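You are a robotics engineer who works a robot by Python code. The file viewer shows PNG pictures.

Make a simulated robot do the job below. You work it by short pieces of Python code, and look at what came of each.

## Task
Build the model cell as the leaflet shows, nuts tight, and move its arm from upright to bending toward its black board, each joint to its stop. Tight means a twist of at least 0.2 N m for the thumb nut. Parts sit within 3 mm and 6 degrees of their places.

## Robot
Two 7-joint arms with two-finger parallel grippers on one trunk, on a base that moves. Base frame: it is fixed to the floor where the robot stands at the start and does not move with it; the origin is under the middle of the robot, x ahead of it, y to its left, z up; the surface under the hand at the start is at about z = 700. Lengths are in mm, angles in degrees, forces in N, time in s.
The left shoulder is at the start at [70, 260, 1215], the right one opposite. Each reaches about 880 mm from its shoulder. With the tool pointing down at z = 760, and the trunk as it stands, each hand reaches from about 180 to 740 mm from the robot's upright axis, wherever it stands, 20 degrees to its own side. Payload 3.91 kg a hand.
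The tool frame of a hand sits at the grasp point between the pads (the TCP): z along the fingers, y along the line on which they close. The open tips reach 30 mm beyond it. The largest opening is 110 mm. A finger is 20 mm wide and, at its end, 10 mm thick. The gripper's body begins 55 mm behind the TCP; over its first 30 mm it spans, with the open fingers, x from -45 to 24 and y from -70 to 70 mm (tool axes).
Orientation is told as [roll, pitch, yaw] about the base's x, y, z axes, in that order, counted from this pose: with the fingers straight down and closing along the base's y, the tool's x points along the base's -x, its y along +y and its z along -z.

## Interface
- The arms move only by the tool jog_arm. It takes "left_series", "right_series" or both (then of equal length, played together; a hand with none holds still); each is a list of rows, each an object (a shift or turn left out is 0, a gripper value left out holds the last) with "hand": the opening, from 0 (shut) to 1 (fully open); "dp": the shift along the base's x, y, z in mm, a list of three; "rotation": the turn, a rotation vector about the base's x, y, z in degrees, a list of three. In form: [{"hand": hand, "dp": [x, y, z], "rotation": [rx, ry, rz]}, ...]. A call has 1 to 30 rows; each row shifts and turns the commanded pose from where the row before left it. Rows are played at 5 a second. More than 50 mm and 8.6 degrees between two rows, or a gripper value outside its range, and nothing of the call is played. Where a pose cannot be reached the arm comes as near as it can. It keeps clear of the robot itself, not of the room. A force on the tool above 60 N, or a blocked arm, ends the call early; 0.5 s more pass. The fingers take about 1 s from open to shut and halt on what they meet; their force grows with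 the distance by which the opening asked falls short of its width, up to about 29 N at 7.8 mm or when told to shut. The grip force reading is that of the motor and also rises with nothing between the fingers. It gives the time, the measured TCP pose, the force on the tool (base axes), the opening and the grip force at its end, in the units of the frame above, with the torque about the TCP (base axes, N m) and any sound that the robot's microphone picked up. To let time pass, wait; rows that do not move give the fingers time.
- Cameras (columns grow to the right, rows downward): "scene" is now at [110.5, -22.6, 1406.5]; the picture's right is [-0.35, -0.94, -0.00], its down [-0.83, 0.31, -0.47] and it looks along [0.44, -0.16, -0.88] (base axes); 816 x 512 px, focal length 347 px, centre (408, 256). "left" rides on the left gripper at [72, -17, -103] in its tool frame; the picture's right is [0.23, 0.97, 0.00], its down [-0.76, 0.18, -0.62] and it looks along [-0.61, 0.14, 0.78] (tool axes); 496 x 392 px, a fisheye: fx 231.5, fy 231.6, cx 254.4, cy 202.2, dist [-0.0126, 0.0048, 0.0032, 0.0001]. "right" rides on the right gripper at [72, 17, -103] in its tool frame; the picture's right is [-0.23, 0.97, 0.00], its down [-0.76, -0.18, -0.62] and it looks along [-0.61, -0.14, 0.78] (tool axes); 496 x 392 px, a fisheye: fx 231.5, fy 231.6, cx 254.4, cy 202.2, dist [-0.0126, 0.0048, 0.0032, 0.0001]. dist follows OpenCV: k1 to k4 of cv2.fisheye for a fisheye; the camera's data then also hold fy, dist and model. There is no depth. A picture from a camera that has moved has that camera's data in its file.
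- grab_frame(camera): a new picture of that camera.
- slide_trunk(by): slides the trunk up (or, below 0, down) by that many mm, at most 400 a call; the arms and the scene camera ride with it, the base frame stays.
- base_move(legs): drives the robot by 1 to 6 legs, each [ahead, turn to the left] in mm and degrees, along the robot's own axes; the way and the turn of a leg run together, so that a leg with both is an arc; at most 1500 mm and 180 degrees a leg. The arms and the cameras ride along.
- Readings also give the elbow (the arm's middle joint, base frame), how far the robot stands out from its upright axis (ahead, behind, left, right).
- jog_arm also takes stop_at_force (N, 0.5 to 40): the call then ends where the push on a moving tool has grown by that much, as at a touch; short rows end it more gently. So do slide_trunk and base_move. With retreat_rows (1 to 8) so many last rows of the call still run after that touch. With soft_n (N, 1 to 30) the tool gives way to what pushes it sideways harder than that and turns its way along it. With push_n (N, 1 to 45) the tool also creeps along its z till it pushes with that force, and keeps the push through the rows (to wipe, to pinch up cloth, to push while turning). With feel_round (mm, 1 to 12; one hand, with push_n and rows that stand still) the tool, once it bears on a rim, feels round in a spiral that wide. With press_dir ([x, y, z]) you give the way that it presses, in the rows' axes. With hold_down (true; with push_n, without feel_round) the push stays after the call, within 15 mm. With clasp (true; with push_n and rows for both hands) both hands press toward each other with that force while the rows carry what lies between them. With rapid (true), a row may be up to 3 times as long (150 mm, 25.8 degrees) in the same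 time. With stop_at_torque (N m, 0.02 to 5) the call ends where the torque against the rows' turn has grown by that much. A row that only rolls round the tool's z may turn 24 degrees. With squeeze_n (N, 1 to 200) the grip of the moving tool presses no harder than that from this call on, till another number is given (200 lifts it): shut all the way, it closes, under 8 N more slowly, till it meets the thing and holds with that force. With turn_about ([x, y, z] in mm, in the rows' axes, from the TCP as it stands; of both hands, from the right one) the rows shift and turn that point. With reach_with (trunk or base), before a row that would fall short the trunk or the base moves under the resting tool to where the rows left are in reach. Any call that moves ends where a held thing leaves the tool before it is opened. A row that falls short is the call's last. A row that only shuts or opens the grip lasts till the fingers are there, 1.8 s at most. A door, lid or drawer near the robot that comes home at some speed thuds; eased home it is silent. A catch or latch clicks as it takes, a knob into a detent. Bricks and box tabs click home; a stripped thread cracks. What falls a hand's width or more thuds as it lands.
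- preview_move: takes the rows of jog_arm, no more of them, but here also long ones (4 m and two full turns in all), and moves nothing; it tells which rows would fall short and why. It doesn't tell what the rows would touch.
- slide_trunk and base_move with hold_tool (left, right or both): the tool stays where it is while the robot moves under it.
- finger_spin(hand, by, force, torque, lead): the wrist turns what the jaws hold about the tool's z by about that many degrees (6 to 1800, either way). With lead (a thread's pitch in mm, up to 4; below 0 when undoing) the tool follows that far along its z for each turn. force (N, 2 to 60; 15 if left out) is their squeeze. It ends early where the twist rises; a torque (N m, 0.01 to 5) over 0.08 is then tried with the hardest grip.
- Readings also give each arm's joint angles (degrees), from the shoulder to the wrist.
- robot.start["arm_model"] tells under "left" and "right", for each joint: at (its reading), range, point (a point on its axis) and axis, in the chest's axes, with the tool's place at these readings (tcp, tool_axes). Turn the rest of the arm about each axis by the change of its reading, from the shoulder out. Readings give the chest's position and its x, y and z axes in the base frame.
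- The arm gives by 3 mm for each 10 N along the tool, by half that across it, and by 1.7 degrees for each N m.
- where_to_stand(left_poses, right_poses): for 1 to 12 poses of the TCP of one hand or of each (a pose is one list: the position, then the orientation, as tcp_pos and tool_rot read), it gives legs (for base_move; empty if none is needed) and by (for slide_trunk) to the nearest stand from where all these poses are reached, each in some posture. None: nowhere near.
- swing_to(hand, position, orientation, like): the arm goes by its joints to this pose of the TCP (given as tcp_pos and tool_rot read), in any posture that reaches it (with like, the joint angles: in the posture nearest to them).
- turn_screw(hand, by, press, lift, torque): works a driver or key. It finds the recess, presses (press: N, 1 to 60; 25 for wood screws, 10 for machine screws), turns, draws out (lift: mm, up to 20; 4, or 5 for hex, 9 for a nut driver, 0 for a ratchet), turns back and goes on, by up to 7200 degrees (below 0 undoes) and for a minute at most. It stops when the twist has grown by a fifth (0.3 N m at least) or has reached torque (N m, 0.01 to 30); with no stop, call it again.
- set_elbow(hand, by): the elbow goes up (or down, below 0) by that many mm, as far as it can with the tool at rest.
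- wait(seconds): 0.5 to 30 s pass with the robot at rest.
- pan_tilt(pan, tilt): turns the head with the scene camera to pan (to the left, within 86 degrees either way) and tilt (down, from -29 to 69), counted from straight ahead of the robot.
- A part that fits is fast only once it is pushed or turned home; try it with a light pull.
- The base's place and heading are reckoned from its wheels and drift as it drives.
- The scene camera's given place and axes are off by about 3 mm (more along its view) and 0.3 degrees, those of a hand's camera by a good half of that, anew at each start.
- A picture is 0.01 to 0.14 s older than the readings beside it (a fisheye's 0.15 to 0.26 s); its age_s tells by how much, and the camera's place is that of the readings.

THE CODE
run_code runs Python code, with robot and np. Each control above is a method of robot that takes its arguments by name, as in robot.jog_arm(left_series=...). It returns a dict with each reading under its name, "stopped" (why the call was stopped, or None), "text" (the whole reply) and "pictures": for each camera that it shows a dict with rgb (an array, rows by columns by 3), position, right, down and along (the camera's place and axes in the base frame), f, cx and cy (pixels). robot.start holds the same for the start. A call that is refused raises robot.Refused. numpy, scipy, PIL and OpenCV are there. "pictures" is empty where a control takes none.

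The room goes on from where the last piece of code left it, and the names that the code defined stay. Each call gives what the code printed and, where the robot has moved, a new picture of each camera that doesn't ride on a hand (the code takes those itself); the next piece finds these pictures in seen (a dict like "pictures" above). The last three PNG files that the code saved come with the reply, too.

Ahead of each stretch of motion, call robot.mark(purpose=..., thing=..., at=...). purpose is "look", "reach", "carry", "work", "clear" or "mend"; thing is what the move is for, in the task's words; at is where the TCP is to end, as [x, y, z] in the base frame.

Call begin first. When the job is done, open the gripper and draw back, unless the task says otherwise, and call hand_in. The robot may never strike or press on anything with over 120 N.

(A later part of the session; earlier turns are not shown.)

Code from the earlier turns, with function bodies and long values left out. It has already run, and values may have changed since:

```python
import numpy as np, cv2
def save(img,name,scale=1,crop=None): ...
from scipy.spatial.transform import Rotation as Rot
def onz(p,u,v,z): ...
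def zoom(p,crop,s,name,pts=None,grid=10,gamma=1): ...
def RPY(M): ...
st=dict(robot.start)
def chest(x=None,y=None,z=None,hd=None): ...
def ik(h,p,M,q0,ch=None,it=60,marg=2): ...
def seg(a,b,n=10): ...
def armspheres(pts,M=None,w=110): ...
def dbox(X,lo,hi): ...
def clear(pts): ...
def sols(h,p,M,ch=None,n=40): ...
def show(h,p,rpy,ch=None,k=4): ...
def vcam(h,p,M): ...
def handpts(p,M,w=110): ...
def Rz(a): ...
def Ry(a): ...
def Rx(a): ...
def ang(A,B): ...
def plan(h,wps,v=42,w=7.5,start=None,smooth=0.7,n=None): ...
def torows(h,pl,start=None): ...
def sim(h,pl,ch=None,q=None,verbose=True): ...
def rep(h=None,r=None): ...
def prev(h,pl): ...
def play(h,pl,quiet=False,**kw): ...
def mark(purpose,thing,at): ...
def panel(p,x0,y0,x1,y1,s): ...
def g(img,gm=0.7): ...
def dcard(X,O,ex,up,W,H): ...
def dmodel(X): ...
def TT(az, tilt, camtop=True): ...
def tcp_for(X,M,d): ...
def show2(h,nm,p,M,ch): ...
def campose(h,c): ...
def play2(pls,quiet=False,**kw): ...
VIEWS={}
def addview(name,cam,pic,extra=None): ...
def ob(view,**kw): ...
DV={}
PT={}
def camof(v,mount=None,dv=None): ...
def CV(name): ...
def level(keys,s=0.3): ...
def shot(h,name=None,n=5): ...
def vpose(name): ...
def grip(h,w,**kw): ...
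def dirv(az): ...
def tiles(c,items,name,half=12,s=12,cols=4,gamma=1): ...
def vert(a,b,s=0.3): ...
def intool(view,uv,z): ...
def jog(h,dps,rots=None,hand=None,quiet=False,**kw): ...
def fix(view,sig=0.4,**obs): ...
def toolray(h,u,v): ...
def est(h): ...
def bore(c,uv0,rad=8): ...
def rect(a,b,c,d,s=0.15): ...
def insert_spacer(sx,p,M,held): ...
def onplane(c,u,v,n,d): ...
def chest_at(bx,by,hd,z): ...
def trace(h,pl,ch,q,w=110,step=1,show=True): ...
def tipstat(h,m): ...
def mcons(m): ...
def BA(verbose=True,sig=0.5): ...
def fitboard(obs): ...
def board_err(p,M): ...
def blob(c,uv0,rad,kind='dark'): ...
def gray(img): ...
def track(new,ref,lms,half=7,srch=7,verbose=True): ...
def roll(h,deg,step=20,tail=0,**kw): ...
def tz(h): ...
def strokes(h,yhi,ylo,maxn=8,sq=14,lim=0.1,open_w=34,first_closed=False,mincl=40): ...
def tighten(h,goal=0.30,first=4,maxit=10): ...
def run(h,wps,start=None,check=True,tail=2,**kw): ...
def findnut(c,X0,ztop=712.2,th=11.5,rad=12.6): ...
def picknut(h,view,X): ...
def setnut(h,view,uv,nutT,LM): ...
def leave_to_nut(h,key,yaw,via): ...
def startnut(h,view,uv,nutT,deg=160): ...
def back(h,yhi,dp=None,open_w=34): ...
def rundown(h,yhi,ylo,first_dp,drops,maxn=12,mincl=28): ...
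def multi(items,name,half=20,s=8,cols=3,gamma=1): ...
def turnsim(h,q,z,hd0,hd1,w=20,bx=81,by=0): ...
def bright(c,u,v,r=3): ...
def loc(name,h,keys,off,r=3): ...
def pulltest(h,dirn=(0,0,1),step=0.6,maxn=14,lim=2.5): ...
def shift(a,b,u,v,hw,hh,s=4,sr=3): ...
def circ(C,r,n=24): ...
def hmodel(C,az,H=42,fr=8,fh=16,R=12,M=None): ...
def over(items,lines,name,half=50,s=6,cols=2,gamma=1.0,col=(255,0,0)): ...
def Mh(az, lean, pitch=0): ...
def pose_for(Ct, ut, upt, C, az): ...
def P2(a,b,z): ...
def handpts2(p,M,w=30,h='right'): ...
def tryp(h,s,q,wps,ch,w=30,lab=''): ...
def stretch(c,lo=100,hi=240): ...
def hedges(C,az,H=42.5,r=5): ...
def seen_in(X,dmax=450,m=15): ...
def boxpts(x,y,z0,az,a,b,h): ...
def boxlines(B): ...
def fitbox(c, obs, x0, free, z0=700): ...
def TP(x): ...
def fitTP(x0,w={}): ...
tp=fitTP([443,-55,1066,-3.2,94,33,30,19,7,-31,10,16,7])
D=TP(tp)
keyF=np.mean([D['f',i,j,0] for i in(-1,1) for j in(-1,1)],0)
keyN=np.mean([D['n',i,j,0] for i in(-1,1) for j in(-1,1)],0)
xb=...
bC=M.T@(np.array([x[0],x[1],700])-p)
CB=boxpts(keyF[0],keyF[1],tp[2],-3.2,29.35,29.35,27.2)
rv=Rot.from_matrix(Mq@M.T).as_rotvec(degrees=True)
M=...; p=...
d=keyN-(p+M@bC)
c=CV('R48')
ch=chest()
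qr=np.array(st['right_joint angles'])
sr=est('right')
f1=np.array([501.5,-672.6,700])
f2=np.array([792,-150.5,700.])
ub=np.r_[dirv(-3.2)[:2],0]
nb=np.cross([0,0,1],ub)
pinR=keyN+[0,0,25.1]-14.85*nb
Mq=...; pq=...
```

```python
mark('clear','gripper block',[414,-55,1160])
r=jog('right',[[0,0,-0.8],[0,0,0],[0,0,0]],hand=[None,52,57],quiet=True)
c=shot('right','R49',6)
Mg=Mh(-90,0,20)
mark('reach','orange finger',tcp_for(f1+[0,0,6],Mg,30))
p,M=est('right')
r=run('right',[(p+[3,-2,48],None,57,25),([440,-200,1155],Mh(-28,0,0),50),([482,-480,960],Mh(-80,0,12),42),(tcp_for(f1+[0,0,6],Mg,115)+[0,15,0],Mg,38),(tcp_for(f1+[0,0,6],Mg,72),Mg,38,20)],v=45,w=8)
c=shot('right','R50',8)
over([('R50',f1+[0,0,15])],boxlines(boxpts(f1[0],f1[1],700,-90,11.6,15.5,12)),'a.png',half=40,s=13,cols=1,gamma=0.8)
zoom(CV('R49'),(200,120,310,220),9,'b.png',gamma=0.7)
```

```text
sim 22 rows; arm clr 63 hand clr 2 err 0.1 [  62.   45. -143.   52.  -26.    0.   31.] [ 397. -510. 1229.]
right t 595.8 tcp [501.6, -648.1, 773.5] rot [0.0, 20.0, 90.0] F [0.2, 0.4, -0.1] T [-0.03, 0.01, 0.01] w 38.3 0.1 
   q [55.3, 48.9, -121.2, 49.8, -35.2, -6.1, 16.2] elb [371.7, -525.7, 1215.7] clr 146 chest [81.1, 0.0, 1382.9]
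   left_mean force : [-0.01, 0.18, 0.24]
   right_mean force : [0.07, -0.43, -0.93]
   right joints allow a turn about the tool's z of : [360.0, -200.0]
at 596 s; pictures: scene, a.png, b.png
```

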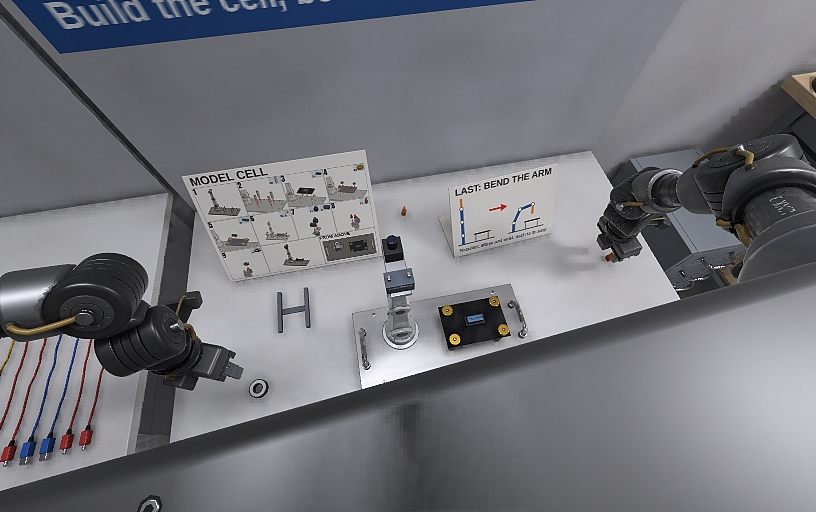

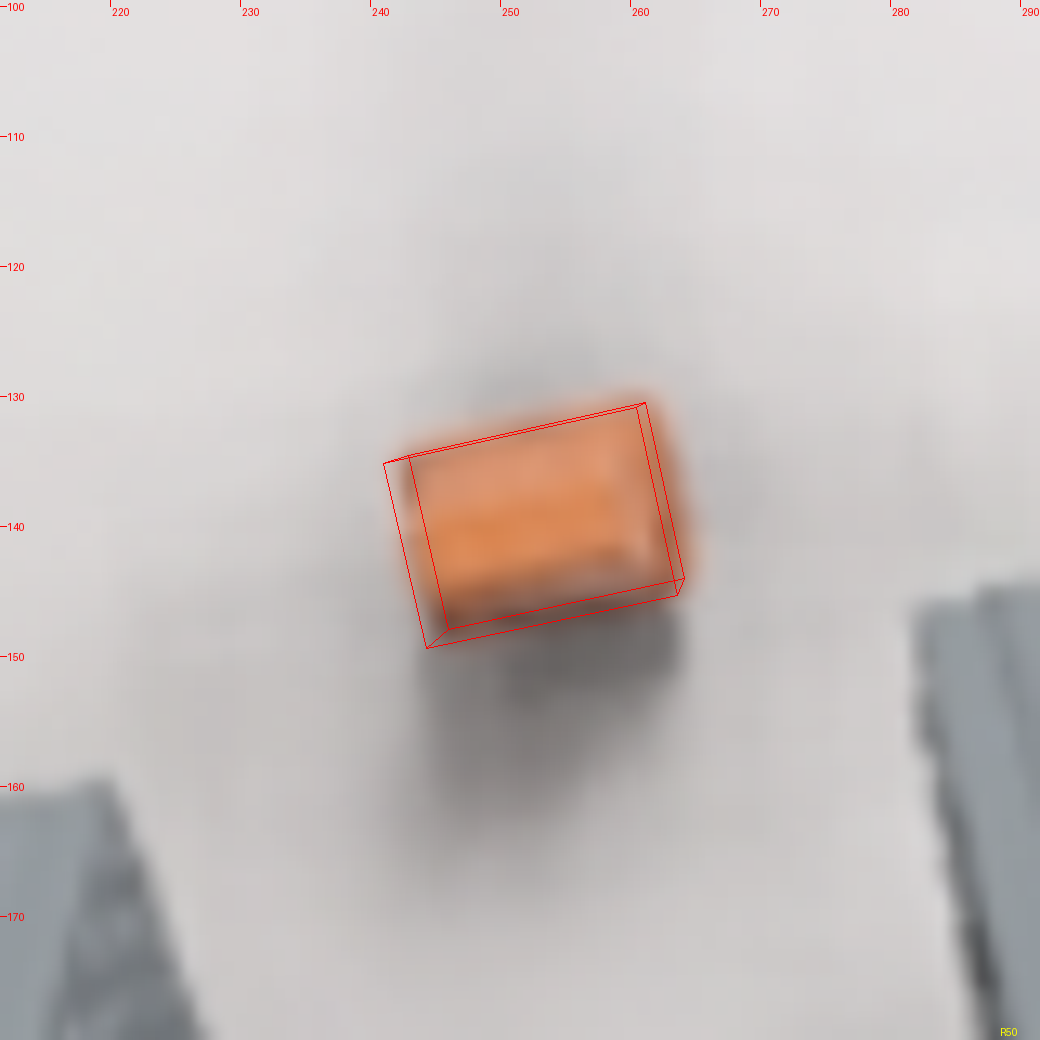

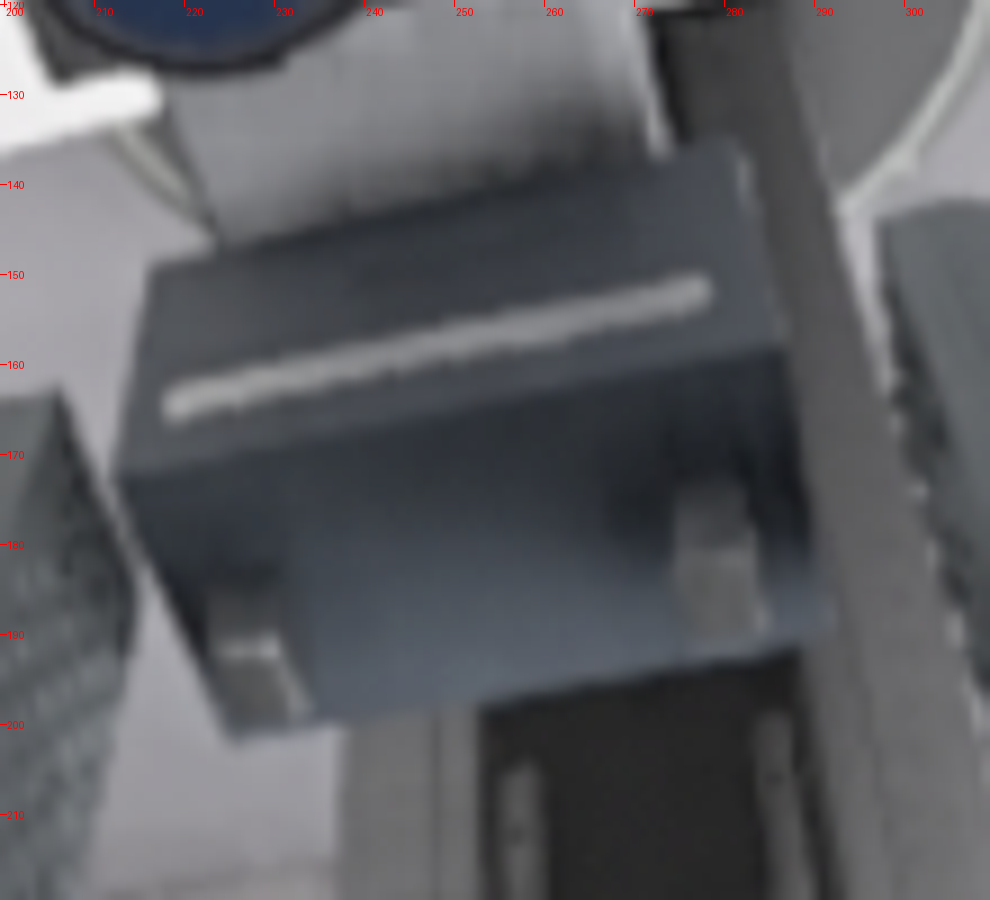

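```python
c=CV('R50')
xf=fitbox(c,{(1,1,1):(242.2,134.2),(1,-1,0):(261.9,129.8),(-1,-1,0):(265.2,143.6),(-1,1,1):(245.2,148.6)},[501.5,-672.6,-90,11.6,15.5,12],[0,1,2,3,4])
print('blade top',onz(c,250.7,140.5,731.5),np.linalg.norm(onz(c,242.7,142,731.5)-onz(c,259,138.8,731.5)))
p,M=vpose('R50');f1=np.array([xf[0],xf[1],700])
Mg=Mh(xf[2],0,20);pg=tcp_for(f1+[0,0,6.3],Mg,30)
d=pg-p;rv=Rot.from_matrix(Mg@M.T).as_rotvec(degrees=True);print(d,rv)
ax=Mg[:,2]*(d@Mg[:,2]);lat=d-ax
r=jog('right',[ax*.3+lat*.6,ax*.35+lat*.4,ax*.25,ax*.1,[0,0,0],[0,0,0]],rots=[rv*.6,rv*.4]+[[0,0,0]]*4,hand=[36,33,29,26,25,25])
c=shot('right','R51',6)
over([('R51',f1+[0,0,15])],boxlines(boxpts(xf[0],xf[1],700,*xf[2:])),'a.png',half=40,s=13,cols=1,gamma=0.8)
```

```text
box [ 500.62 -673.    -90.52   11.74   15.36   12.  ] res [-0.1 -0.   0.2 -0.  -0.2 -0.1  0.1  0.1]
blade top [ 500.77 -673.49  731.5 ] 11.585220487704225
[ -0.44 -14.99 -38.38] [-0.12 -0.04 -0.54]
right t 597.7 tcp [502.4, -661.5, 734.8] rot [0.0, 20.0, 89.5] F [-0.3, 0.3, -0.3] T [0.03, 0.02, 0.02] w 25.2 0.0 
   q [46.5, 39.4, -121.3, 26.8, -31.2, 6.1, 14.1] elb [373.8, -475.5, 1157.1] clr 135 chest [81.4, 0.1, 1382.9]
   left_mean force : [0.0, -0.05, 0.03]
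   right_mean force : [0.33, -0.47, 0.07]
   right joints allow a turn about the tool's z of : [360.0, -200.0]
at 598 s; pictures: scene, a.png
```

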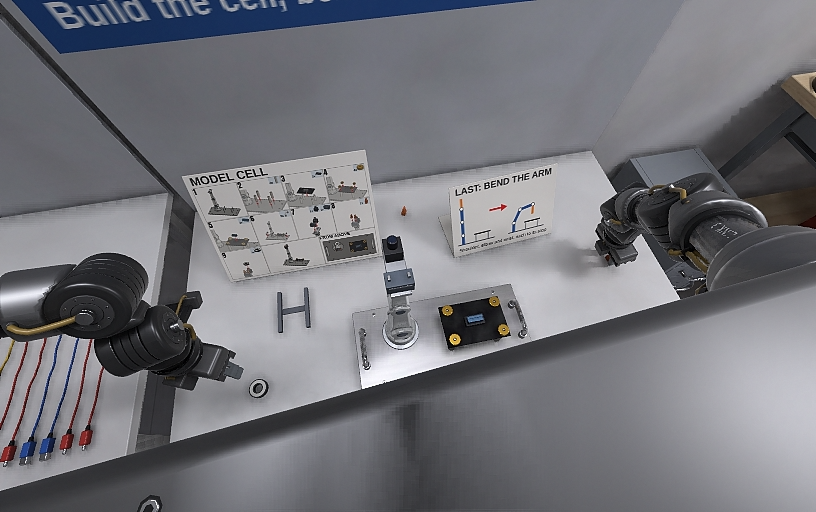

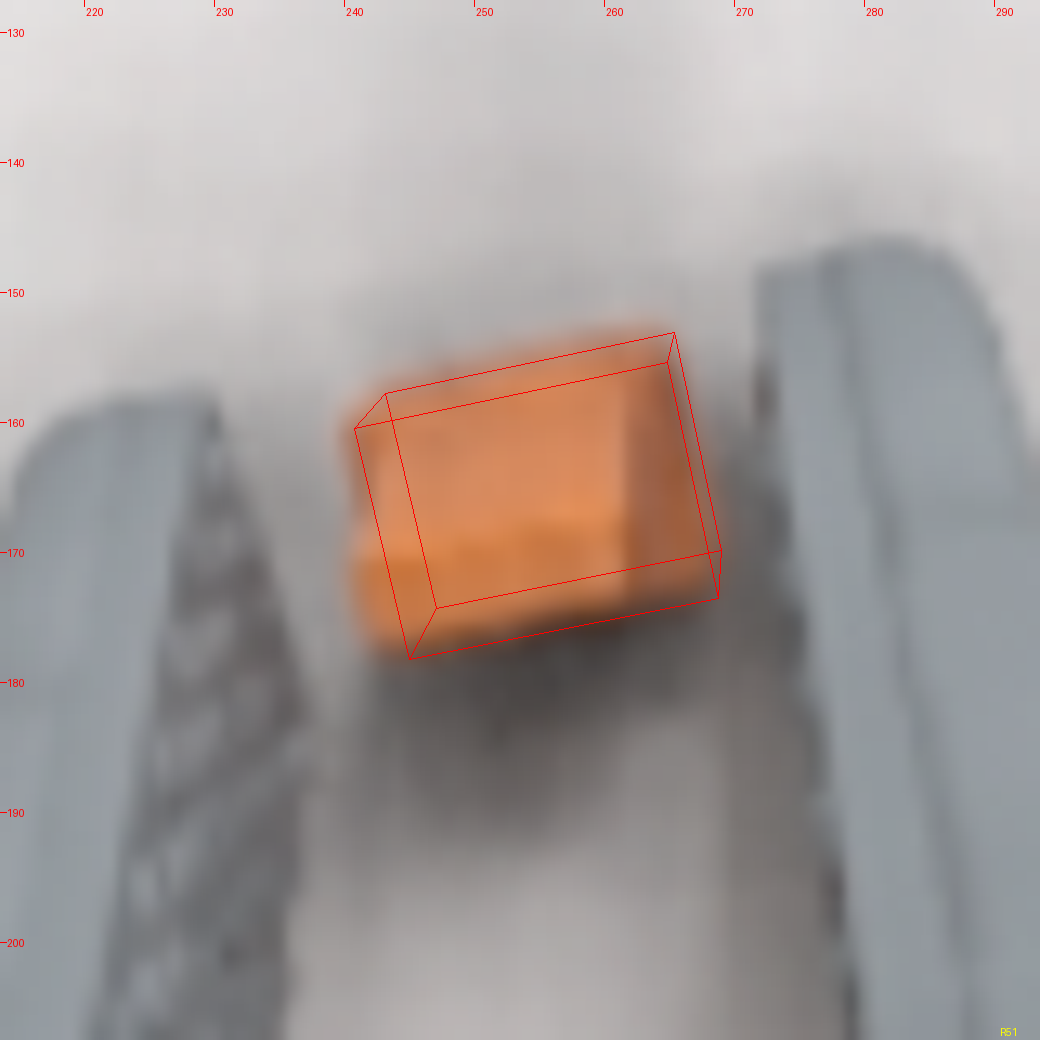

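```python
c=CV('R51');p,M=vpose('R51')
x=fitbox(c,{(1,1,1):(239.6,159.6),(1,-1,0):(264.6,152.2),(-1,-1,1):(268.5,172.7)},xf,[0,1])
t=M.T@(np.array([x[0],x[1],700])-p);print(t)
if abs(t[1])>0.7: jog('right',[M[:,1]*t[1]],quiet=True)
r=grip('right',0)
c=shot('right','R52',8)
over([('R52',f1+[0,0,15])],boxlines(boxpts(x[0],x[1],700,*x[2:])),'a.png',half=30,s=17,cols=1,gamma=0.8)
zoom(c,(225,135,285,195),17,'b.png',gamma=0.8)
```

```text
box [ 500.97 -673.63  -90.52   11.74   15.36   12.  ] res [ 0.4 -0.   0.1  0.1 -0.5 -0. ]
[-1.89  0.81 36.02]
right t 598.9 tcp [500.2, -662.7, 736.1] rot [0.0, 20.0, 89.5] F [0.2, 0.0, -0.1] T [0.0, 0.02, 0.0] w 15.4 28.8 
   q [46.7, 39.9, -121.1, 27.6, -31.1, 5.7, 14.0] elb [372.1, -478.0, 1161.1] clr 137 chest [81.2, 0.0, 1382.9]
   left_mean force : [-0.35, 0.1, 0.06]
   right_mean force : [0.16, -0.35, 0.02]
   right joints allow a turn about the tool's z of : [360.0, -200.0]
at 599 s; pictures: scene, a.png, b.png
```

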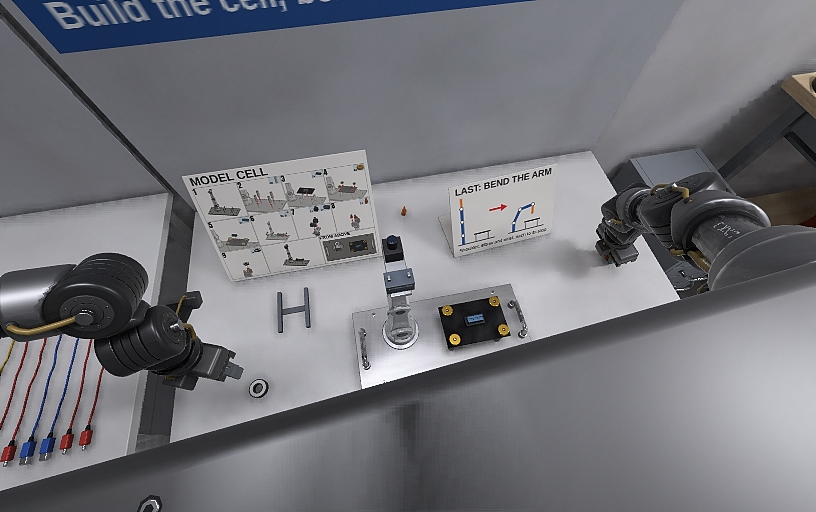

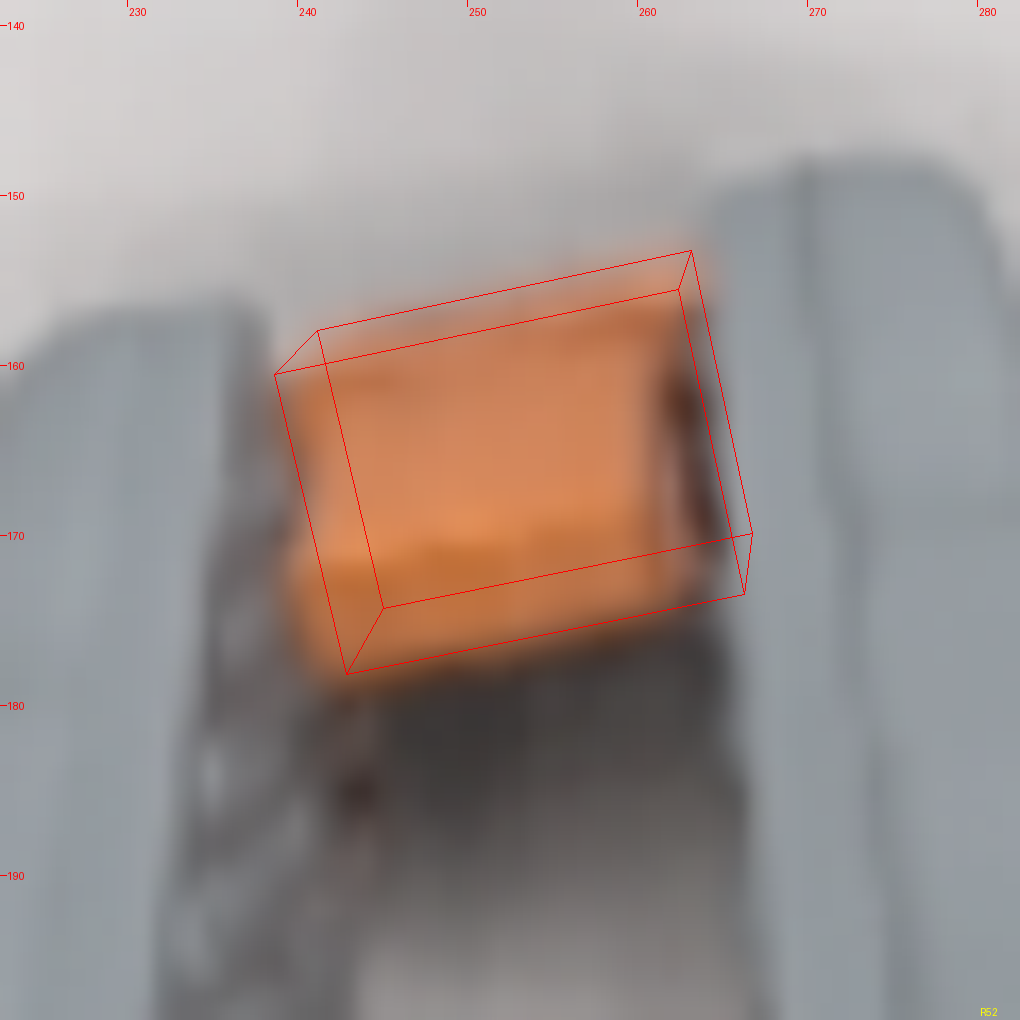

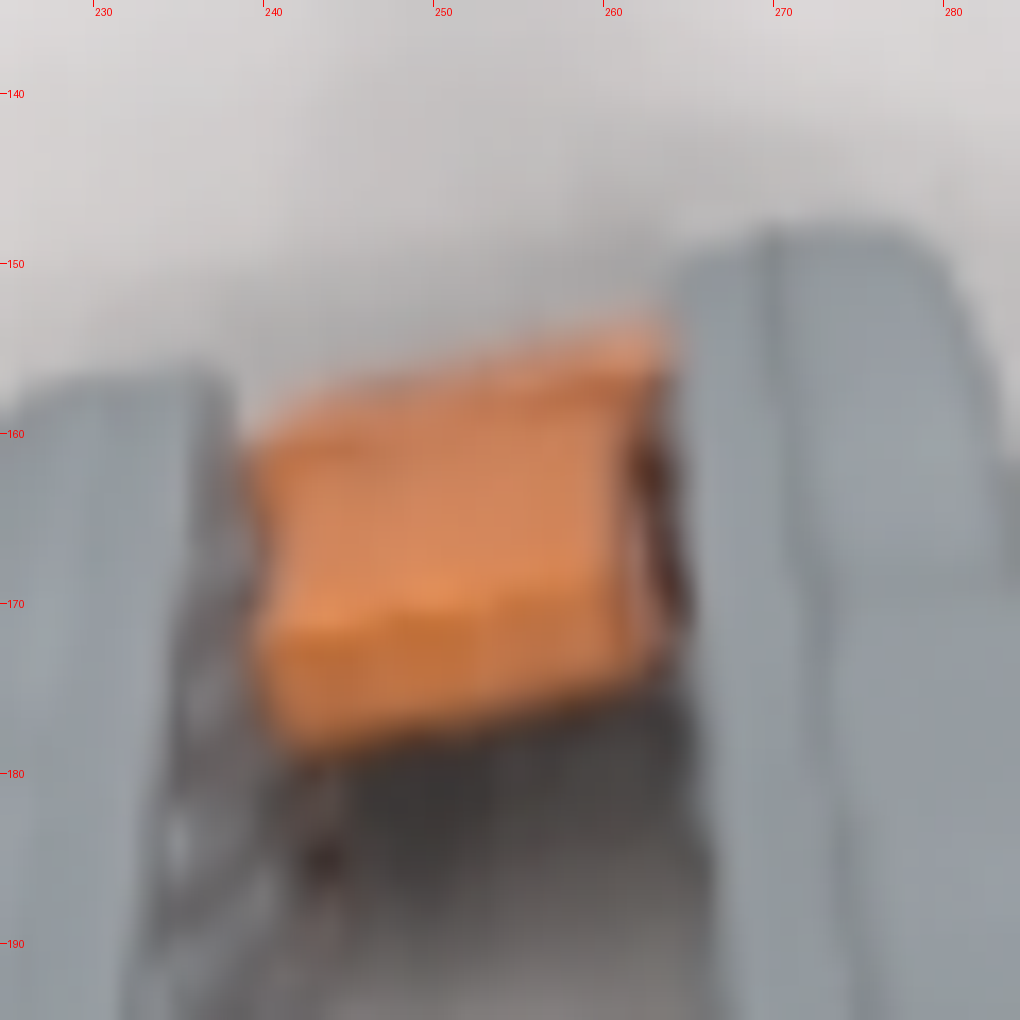

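```python
c=CV('R52');p,M=vpose('R52')
x=fitbox(c,{(1,1,1):(238.6,160.8),(1,-1,0):(263.4,153.1),(-1,-1,1):(266.6,173.8)},xf,[0,1])
fC=M.T@(np.array([x[0],x[1],700])-p);fU=M.T@np.r_[dirv(x[2])[:2],0];fUp=M.T@[0,0,1.];print(fC,fU,fUp);fU[1]=0;fUp[1]=0;fC[1]=0
# pin places on the block, from the close views
for v,us,z0,x_ in (('R44',[(234,158.3),(273.8,149.3)],700,xb),):
    for zt in (731.5,732.5,733.5):print(zt,[(Rz(x_[2]).T@(onz(CV(v),*u,zt)-[x_[0],x_[1],0])).round(2) for u in us])
pq,Mq=pose_for(fC,fU,fUp,pinR,-93.2);print(pq,RPY(Mq))
mark('carry','orange finger',pq)
r=run('right',[(p+[0,8,55],None,None,30),([470,-480,960],None,None),([428,-220,1160],Mq,None),(pq+[2,-55,42],Mq,None),(pq+[0,-15,26],Mq,None,20)],v=45,w=8)
c=shot('right','R53',8);save(c['rgb'],'a.png',2)
zoom(c,(160,130,300,240),8,'b.png',gamma=0.6)
```

```text
box [ 500.9  -673.52  -90.52   11.74   15.36   12.  ] res [ 0.2 -0.1 -0.1  0.3 -0.1 -0.2]
[-3.09 -0.35 37.17] [0.94 0.   0.34] [ 0.34 -0.   -0.94]
731.5 [array([ -1.35,  15.25, 731.5 ]), array([ -1.01, -14.91, 731.5 ])]
732.5 [array([ -0.67,  15.03, 732.5 ]), array([ -0.34, -14.92, 732.5 ])]
733.5 [array([ -0.  ,  14.81, 733.5 ]), array([  0.33, -14.93, 733.5 ])]
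[ 410.5   -57.88 1132.48] [ 0.   20.09 86.8 ]
sim 22 rows; arm clr 98 hand clr 7 err 0.1 [ 117.   -8. -111.  127.  -69.   22.  133.] [ 488. -170. 1542.]
right t 603.9 tcp [413.0, -72.6, 1156.4] rot [-0.2, 20.3, 86.5] F [0.4, 0.3, 0.1] T [0.0, 0.01, 0.02] w 15.4 29.0 
   q [118.6, -9.5, -113.2, 126.3, -66.4, 21.9, 133.0] elb [480.7, -164.3, 1549.7] clr 96 chest [82.0, 0.2, 1383.1]
   left_mean force : [-0.09, 0.02, 0.27]
   right_mean force : [-0.3, 0.44, -0.16]
   right joints allow a turn about the tool's z of : [40.0, -300.0]
at 604 s; pictures: scene, a.png, b.png
```

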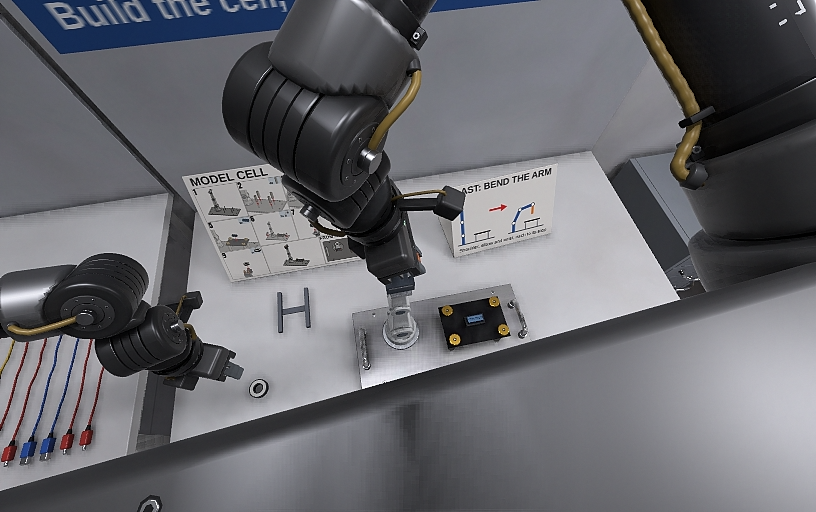

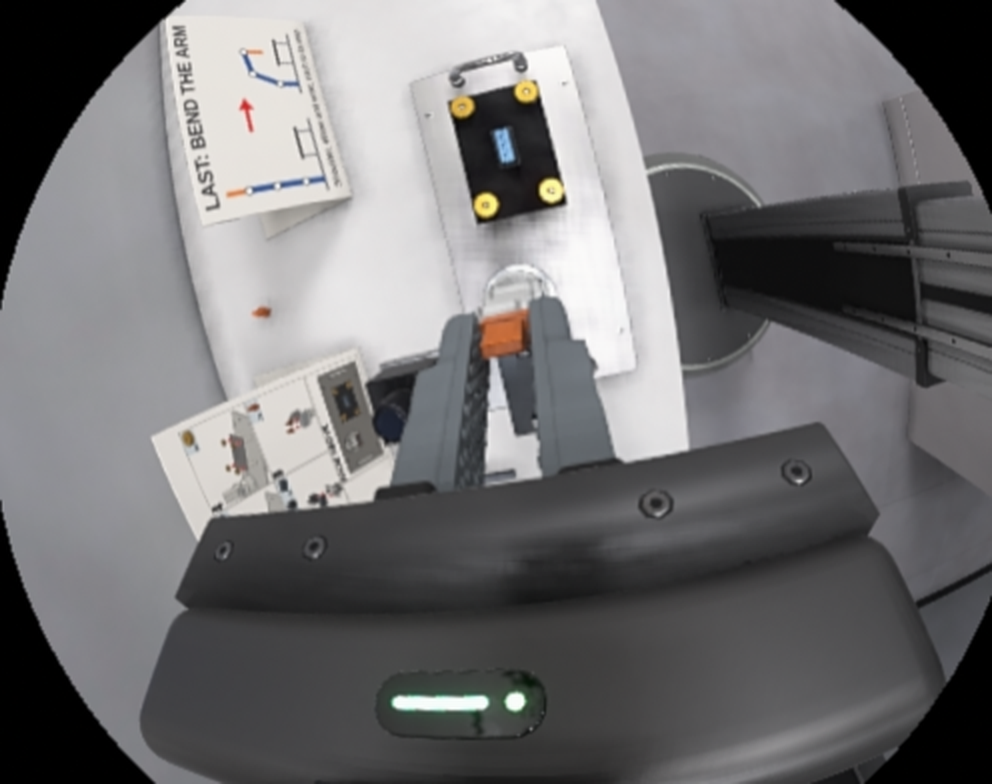

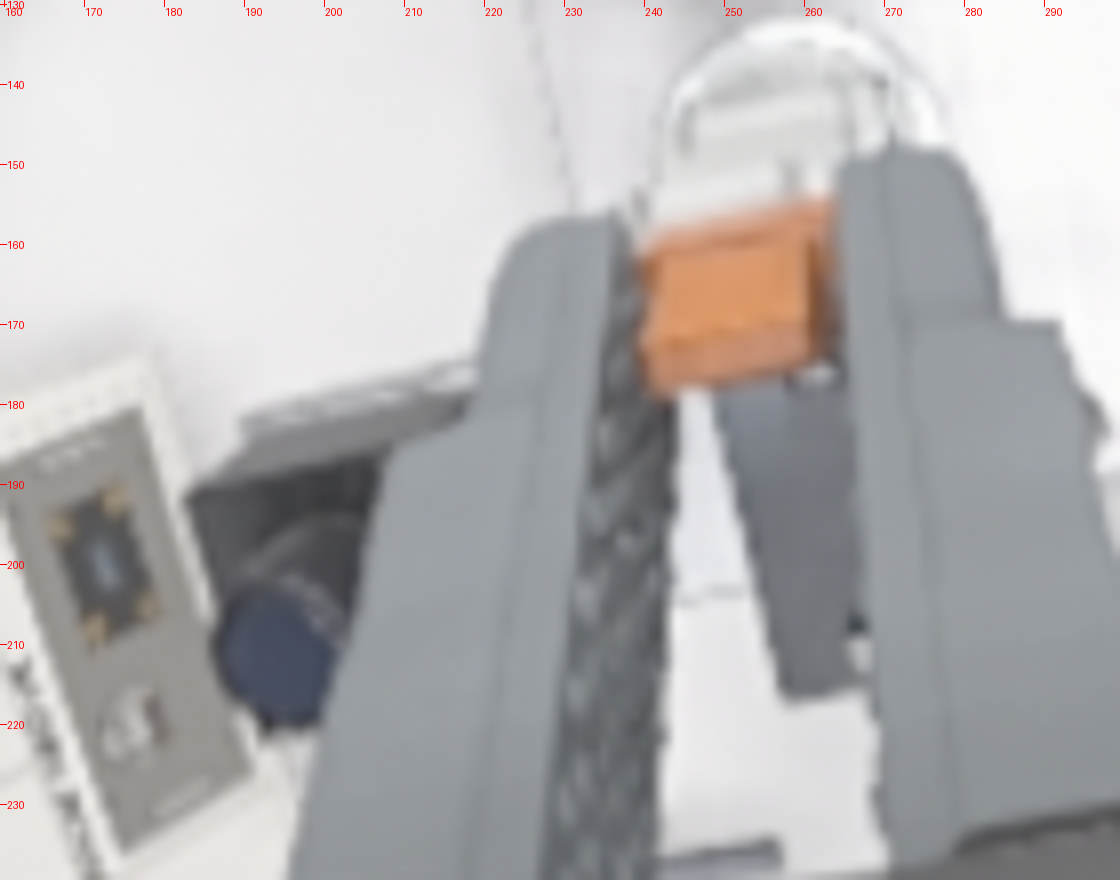

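```python
BB=boxpts(keyN[0],keyN[1],tp[2],-3.2,25.6,43.7,25.1)
for (i,j,k),X in BB.items():PT['blk%d%d%d'%(i>0,j>0,k)]=X
PT['tpFR']=D['p',1,-1];PT['tpFL']=D['p',1,1]
pinR=keyN+[0,0,25.1]-14.9*nb;pinL=keyN+[0,0,25.1]+14.9*nb
c=CV('R53')
tiles(c,[(k,PT[k]) for k in['blk111','cube101','cube111','tpFR','stud_FL_t','stud_NL_t','stud_FR_t','stud_NR_t']],'a.png',half=10,s=14,cols=4,gamma=0.7)
def headlines(): return boxlines(BB)[1:2]+boxlines(CB)[1:2]+[boxlines(boxpts(q[0],q[1],q[2],-3.2,7.3,4.6,8))[1] for q in(pinR,pinL)]+[circ(keyF+[0,0,45],8.5)]
over([('R53',(235,195))],headlines(),'b.png',half=60,s=9,cols=1,gamma=0.6)
```

```text
at 604 s; pictures: a.png, b.png
```

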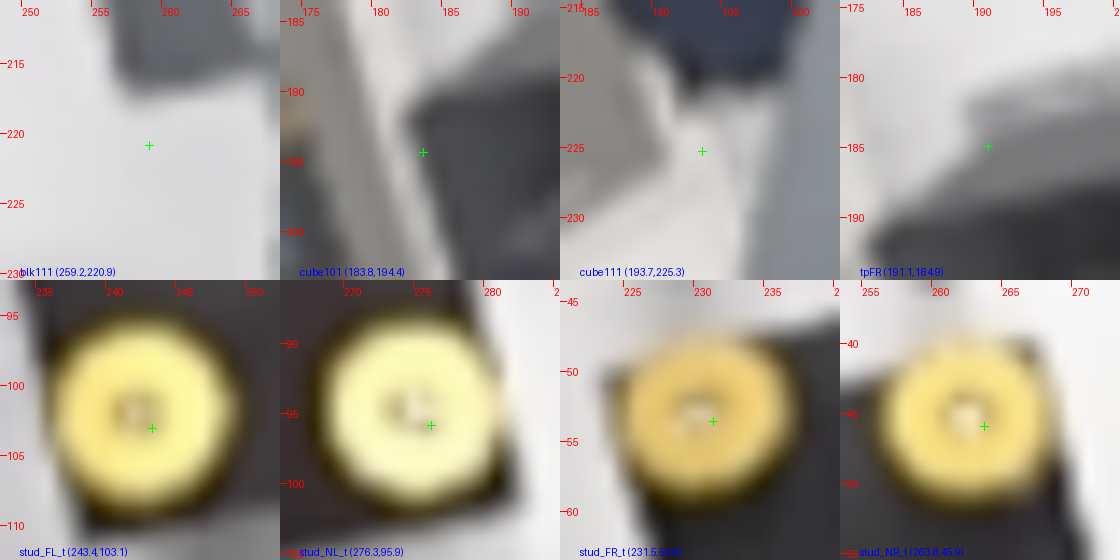

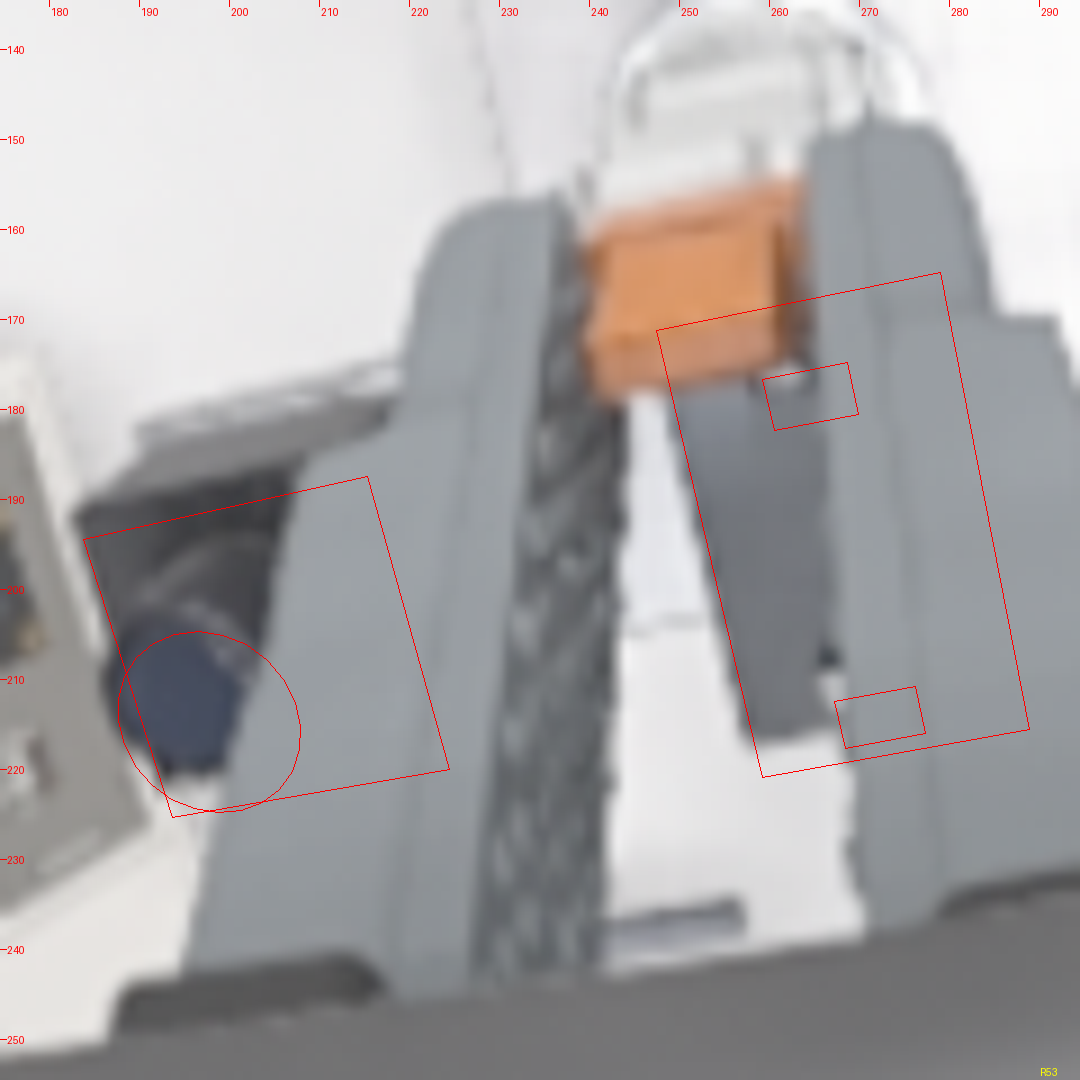

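```python
VIEWS['R53']['sig']=[3,3,1.5,.15,.15,.4]
p,M=fix('R53',blk111=(257.2,217.7),cube101=(182.2,191.3),cube111=(192,222.3),tpFR=(189.2,181.8),stud_FL_t=(242.2,102),stud_NL_t=(275,94.8),stud_FR_t=(230.5,52.8),stud_NR_t=(262.5,45))
print(shift(CV('R52'),CV('R53'),251,168,9,9))
d=pq+[0,0,11.5]-p;rv=Rot.from_matrix(Mq@M.T).as_rotvec(degrees=True);print(p,d,rv)
mark('work','orange finger',pq)
r=jog('right',[d*[.5,.5,.25],d*[.4,.4,.4],d*[.1,.1,.35],[0,0,0],[0,0,0]],rots=[rv*.6,rv*.4]+[[0,0,0]]*3)
c=shot('right','R54',8);DV['R54']=DV['R53'].copy();c=CV('R54')
tiles(c,[(k,PT[k]) for k in['blk111','cube101','cube111','tpFR','stud_FL_t','stud_NL_t','stud_FR_t','stud_NR_t']],'a.png',half=10,s=14,cols=4,gamma=0.7)
over([('R54',(228,180))],headlines(),'b.png',half=66,s=8,cols=1,gamma=0.6)
```

```text
fix R53 [-0.85  3.01  0.81  0.02  0.1  -0.06] res [ 0.  -0.1 -0.2 -0.  -0.1 -0.1  0.2  0.4  0.1 -0.   0.2 -0.1 -0.1 -0.   0.1  0. ]
(array([-0.12,  0.25]), 0.9)
[ 411.77  -70.01 1157.87] [ -1.27  12.13 -13.89] [0.14 0.08 0.22]
right t 605.0 tcp [410.2, -59.3, 1146.1] rot [-0.2, 20.3, 86.5] F [0.3, 0.1, 0.3] T [0.02, -0.01, 0.04] w 15.4 28.6 
   q [116.7, -11.8, -113.9, 124.3, -66.5, 20.9, 133.4] elb [483.1, -148.1, 1537.7] clr 84 chest [81.9, 0.2, 1383.1]
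   left_mean force : [-0.08, -0.29, 0.08]
   right_mean force : [-0.2, 0.28, -0.2]
   right joints allow a turn about the tool's z of : [40.0, -300.0]
at 605 s; pictures: scene, a.png, b.png
```

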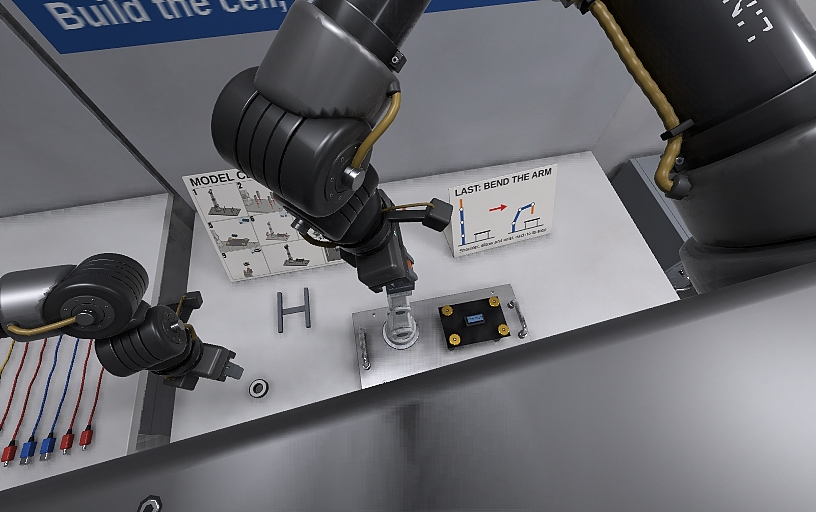

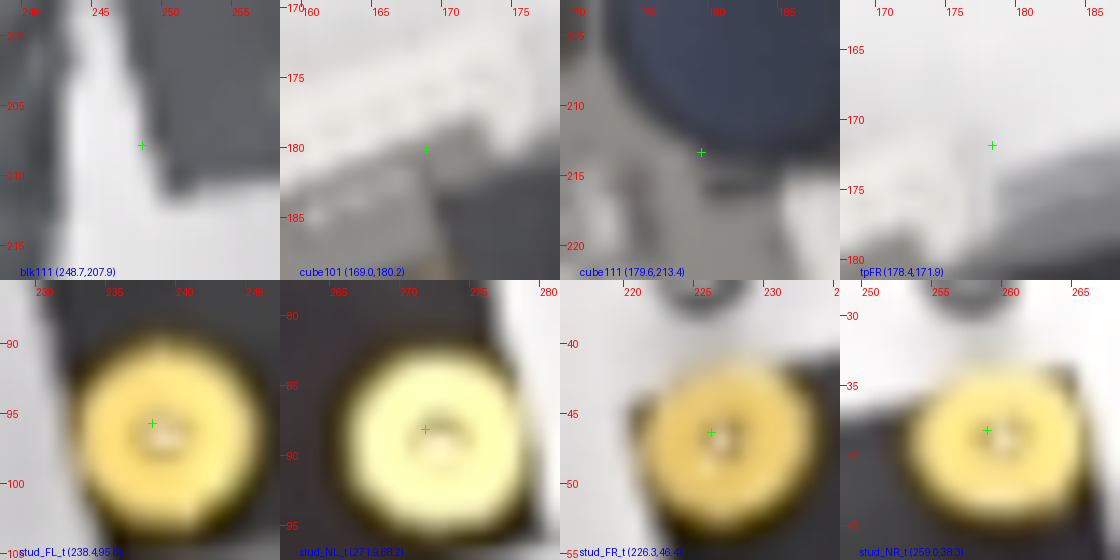

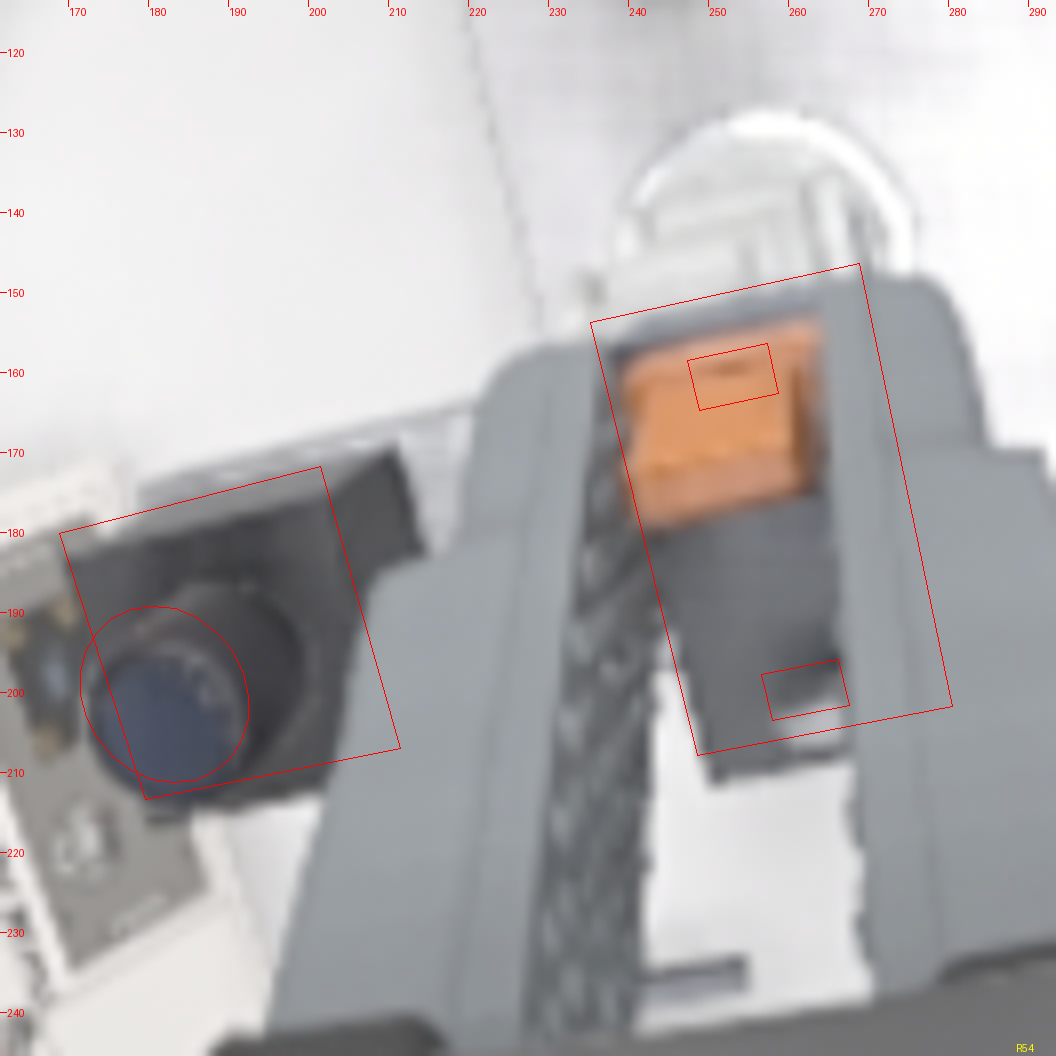

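```python
VIEWS['R54']['sig']=[3,3,1.5,.15,.15,.4]
p,M=fix('R54',blk111=(249.9,212),cube101=(169.3,183),cube111=(179.7,216.7),tpFR=(178.7,174.2),stud_FL_t=(239.2,96.7),stud_NL_t=(272.8,89.2),stud_FR_t=(227,47),stud_NR_t=(260,38.9))
d=pinR-(p+M@fC);print(p,d,Rot.from_matrix(Mq@M.T).as_rotvec(degrees=True))
over([('R54',(250,180))],headlines(),'b.png',half=36,s=14,cols=1,gamma=0.6)
```

```text
fix R54 [-0.41  0.6  -1.54 -0.04  0.07  0.18] res [-0.2 -0.4 -0.   0.2  0.3 -0.   0.   0.3 -0.1 -0.   0.  -0.   0.2 -0.1  0.1 -0. ]
[ 409.82  -58.6  1144.71] [  0.66   0.8  -12.26] [0.21 0.05 0.1 ]
at 605 s; pictures: b.png
```

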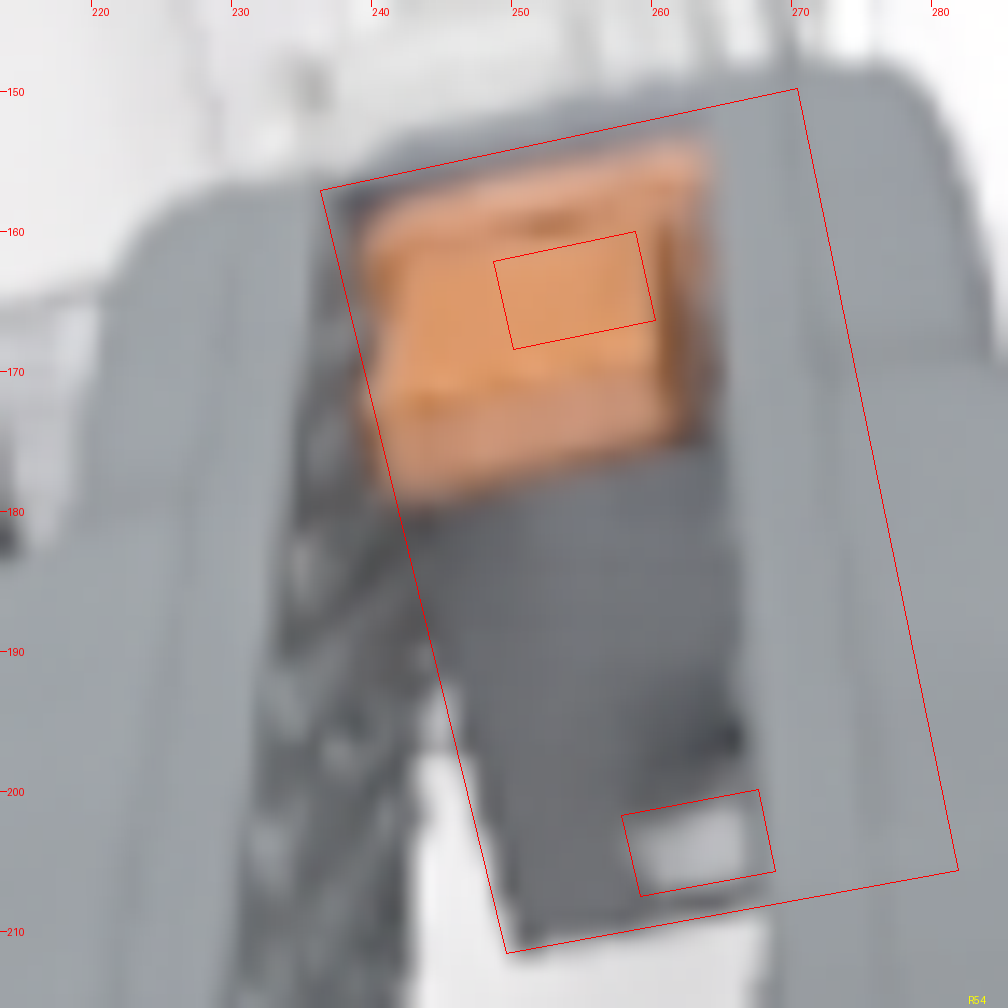

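```python
r=jog('right',[[0.6,0.9,-1.0],[0,0,-1]]+[[0,0,-1.6]]*9,stop_at_force=5)
c=shot('right','R55',6);DV['R55']=DV['R54'].copy();c=CV('R55');print(vpose('R55')[0],pq)
over([('R55',(228,180))],headlines(),'b.png',half=66,s=8,cols=1,gamma=0.6)
```

```text
right t 607.3 tcp [412.3, -59.4, 1134.5] rot [-0.2, 20.3, 86.6] F [-0.3, -0.1, -0.2] T [0.02, 0.0, 0.03] w 15.4 29.2 
   q [115.3, -12.2, -114.8, 123.7, -66.5, 19.5, 133.3] elb [489.1, -149.1, 1528.1] clr 74 chest [81.8, 0.3, 1383.1]
STOPPED stopped in row 9 (right hand): the force on the tool changed by as much as was asked; the commanded pose now lies on the row's line, as far along as the tool got
   right joints allow a turn about the tool's z of : [40.0, -300.0]
   heard : snap
   stopped in row 9 (right hand) : the force on the tool changed by as much as was asked; the commanded pose now lies on the row's line, as far along as the tool got
[ 410.77  -58.84 1133.23] [ 410.5   -57.88 1132.48]
at 607 s; pictures: scene, b.png
```

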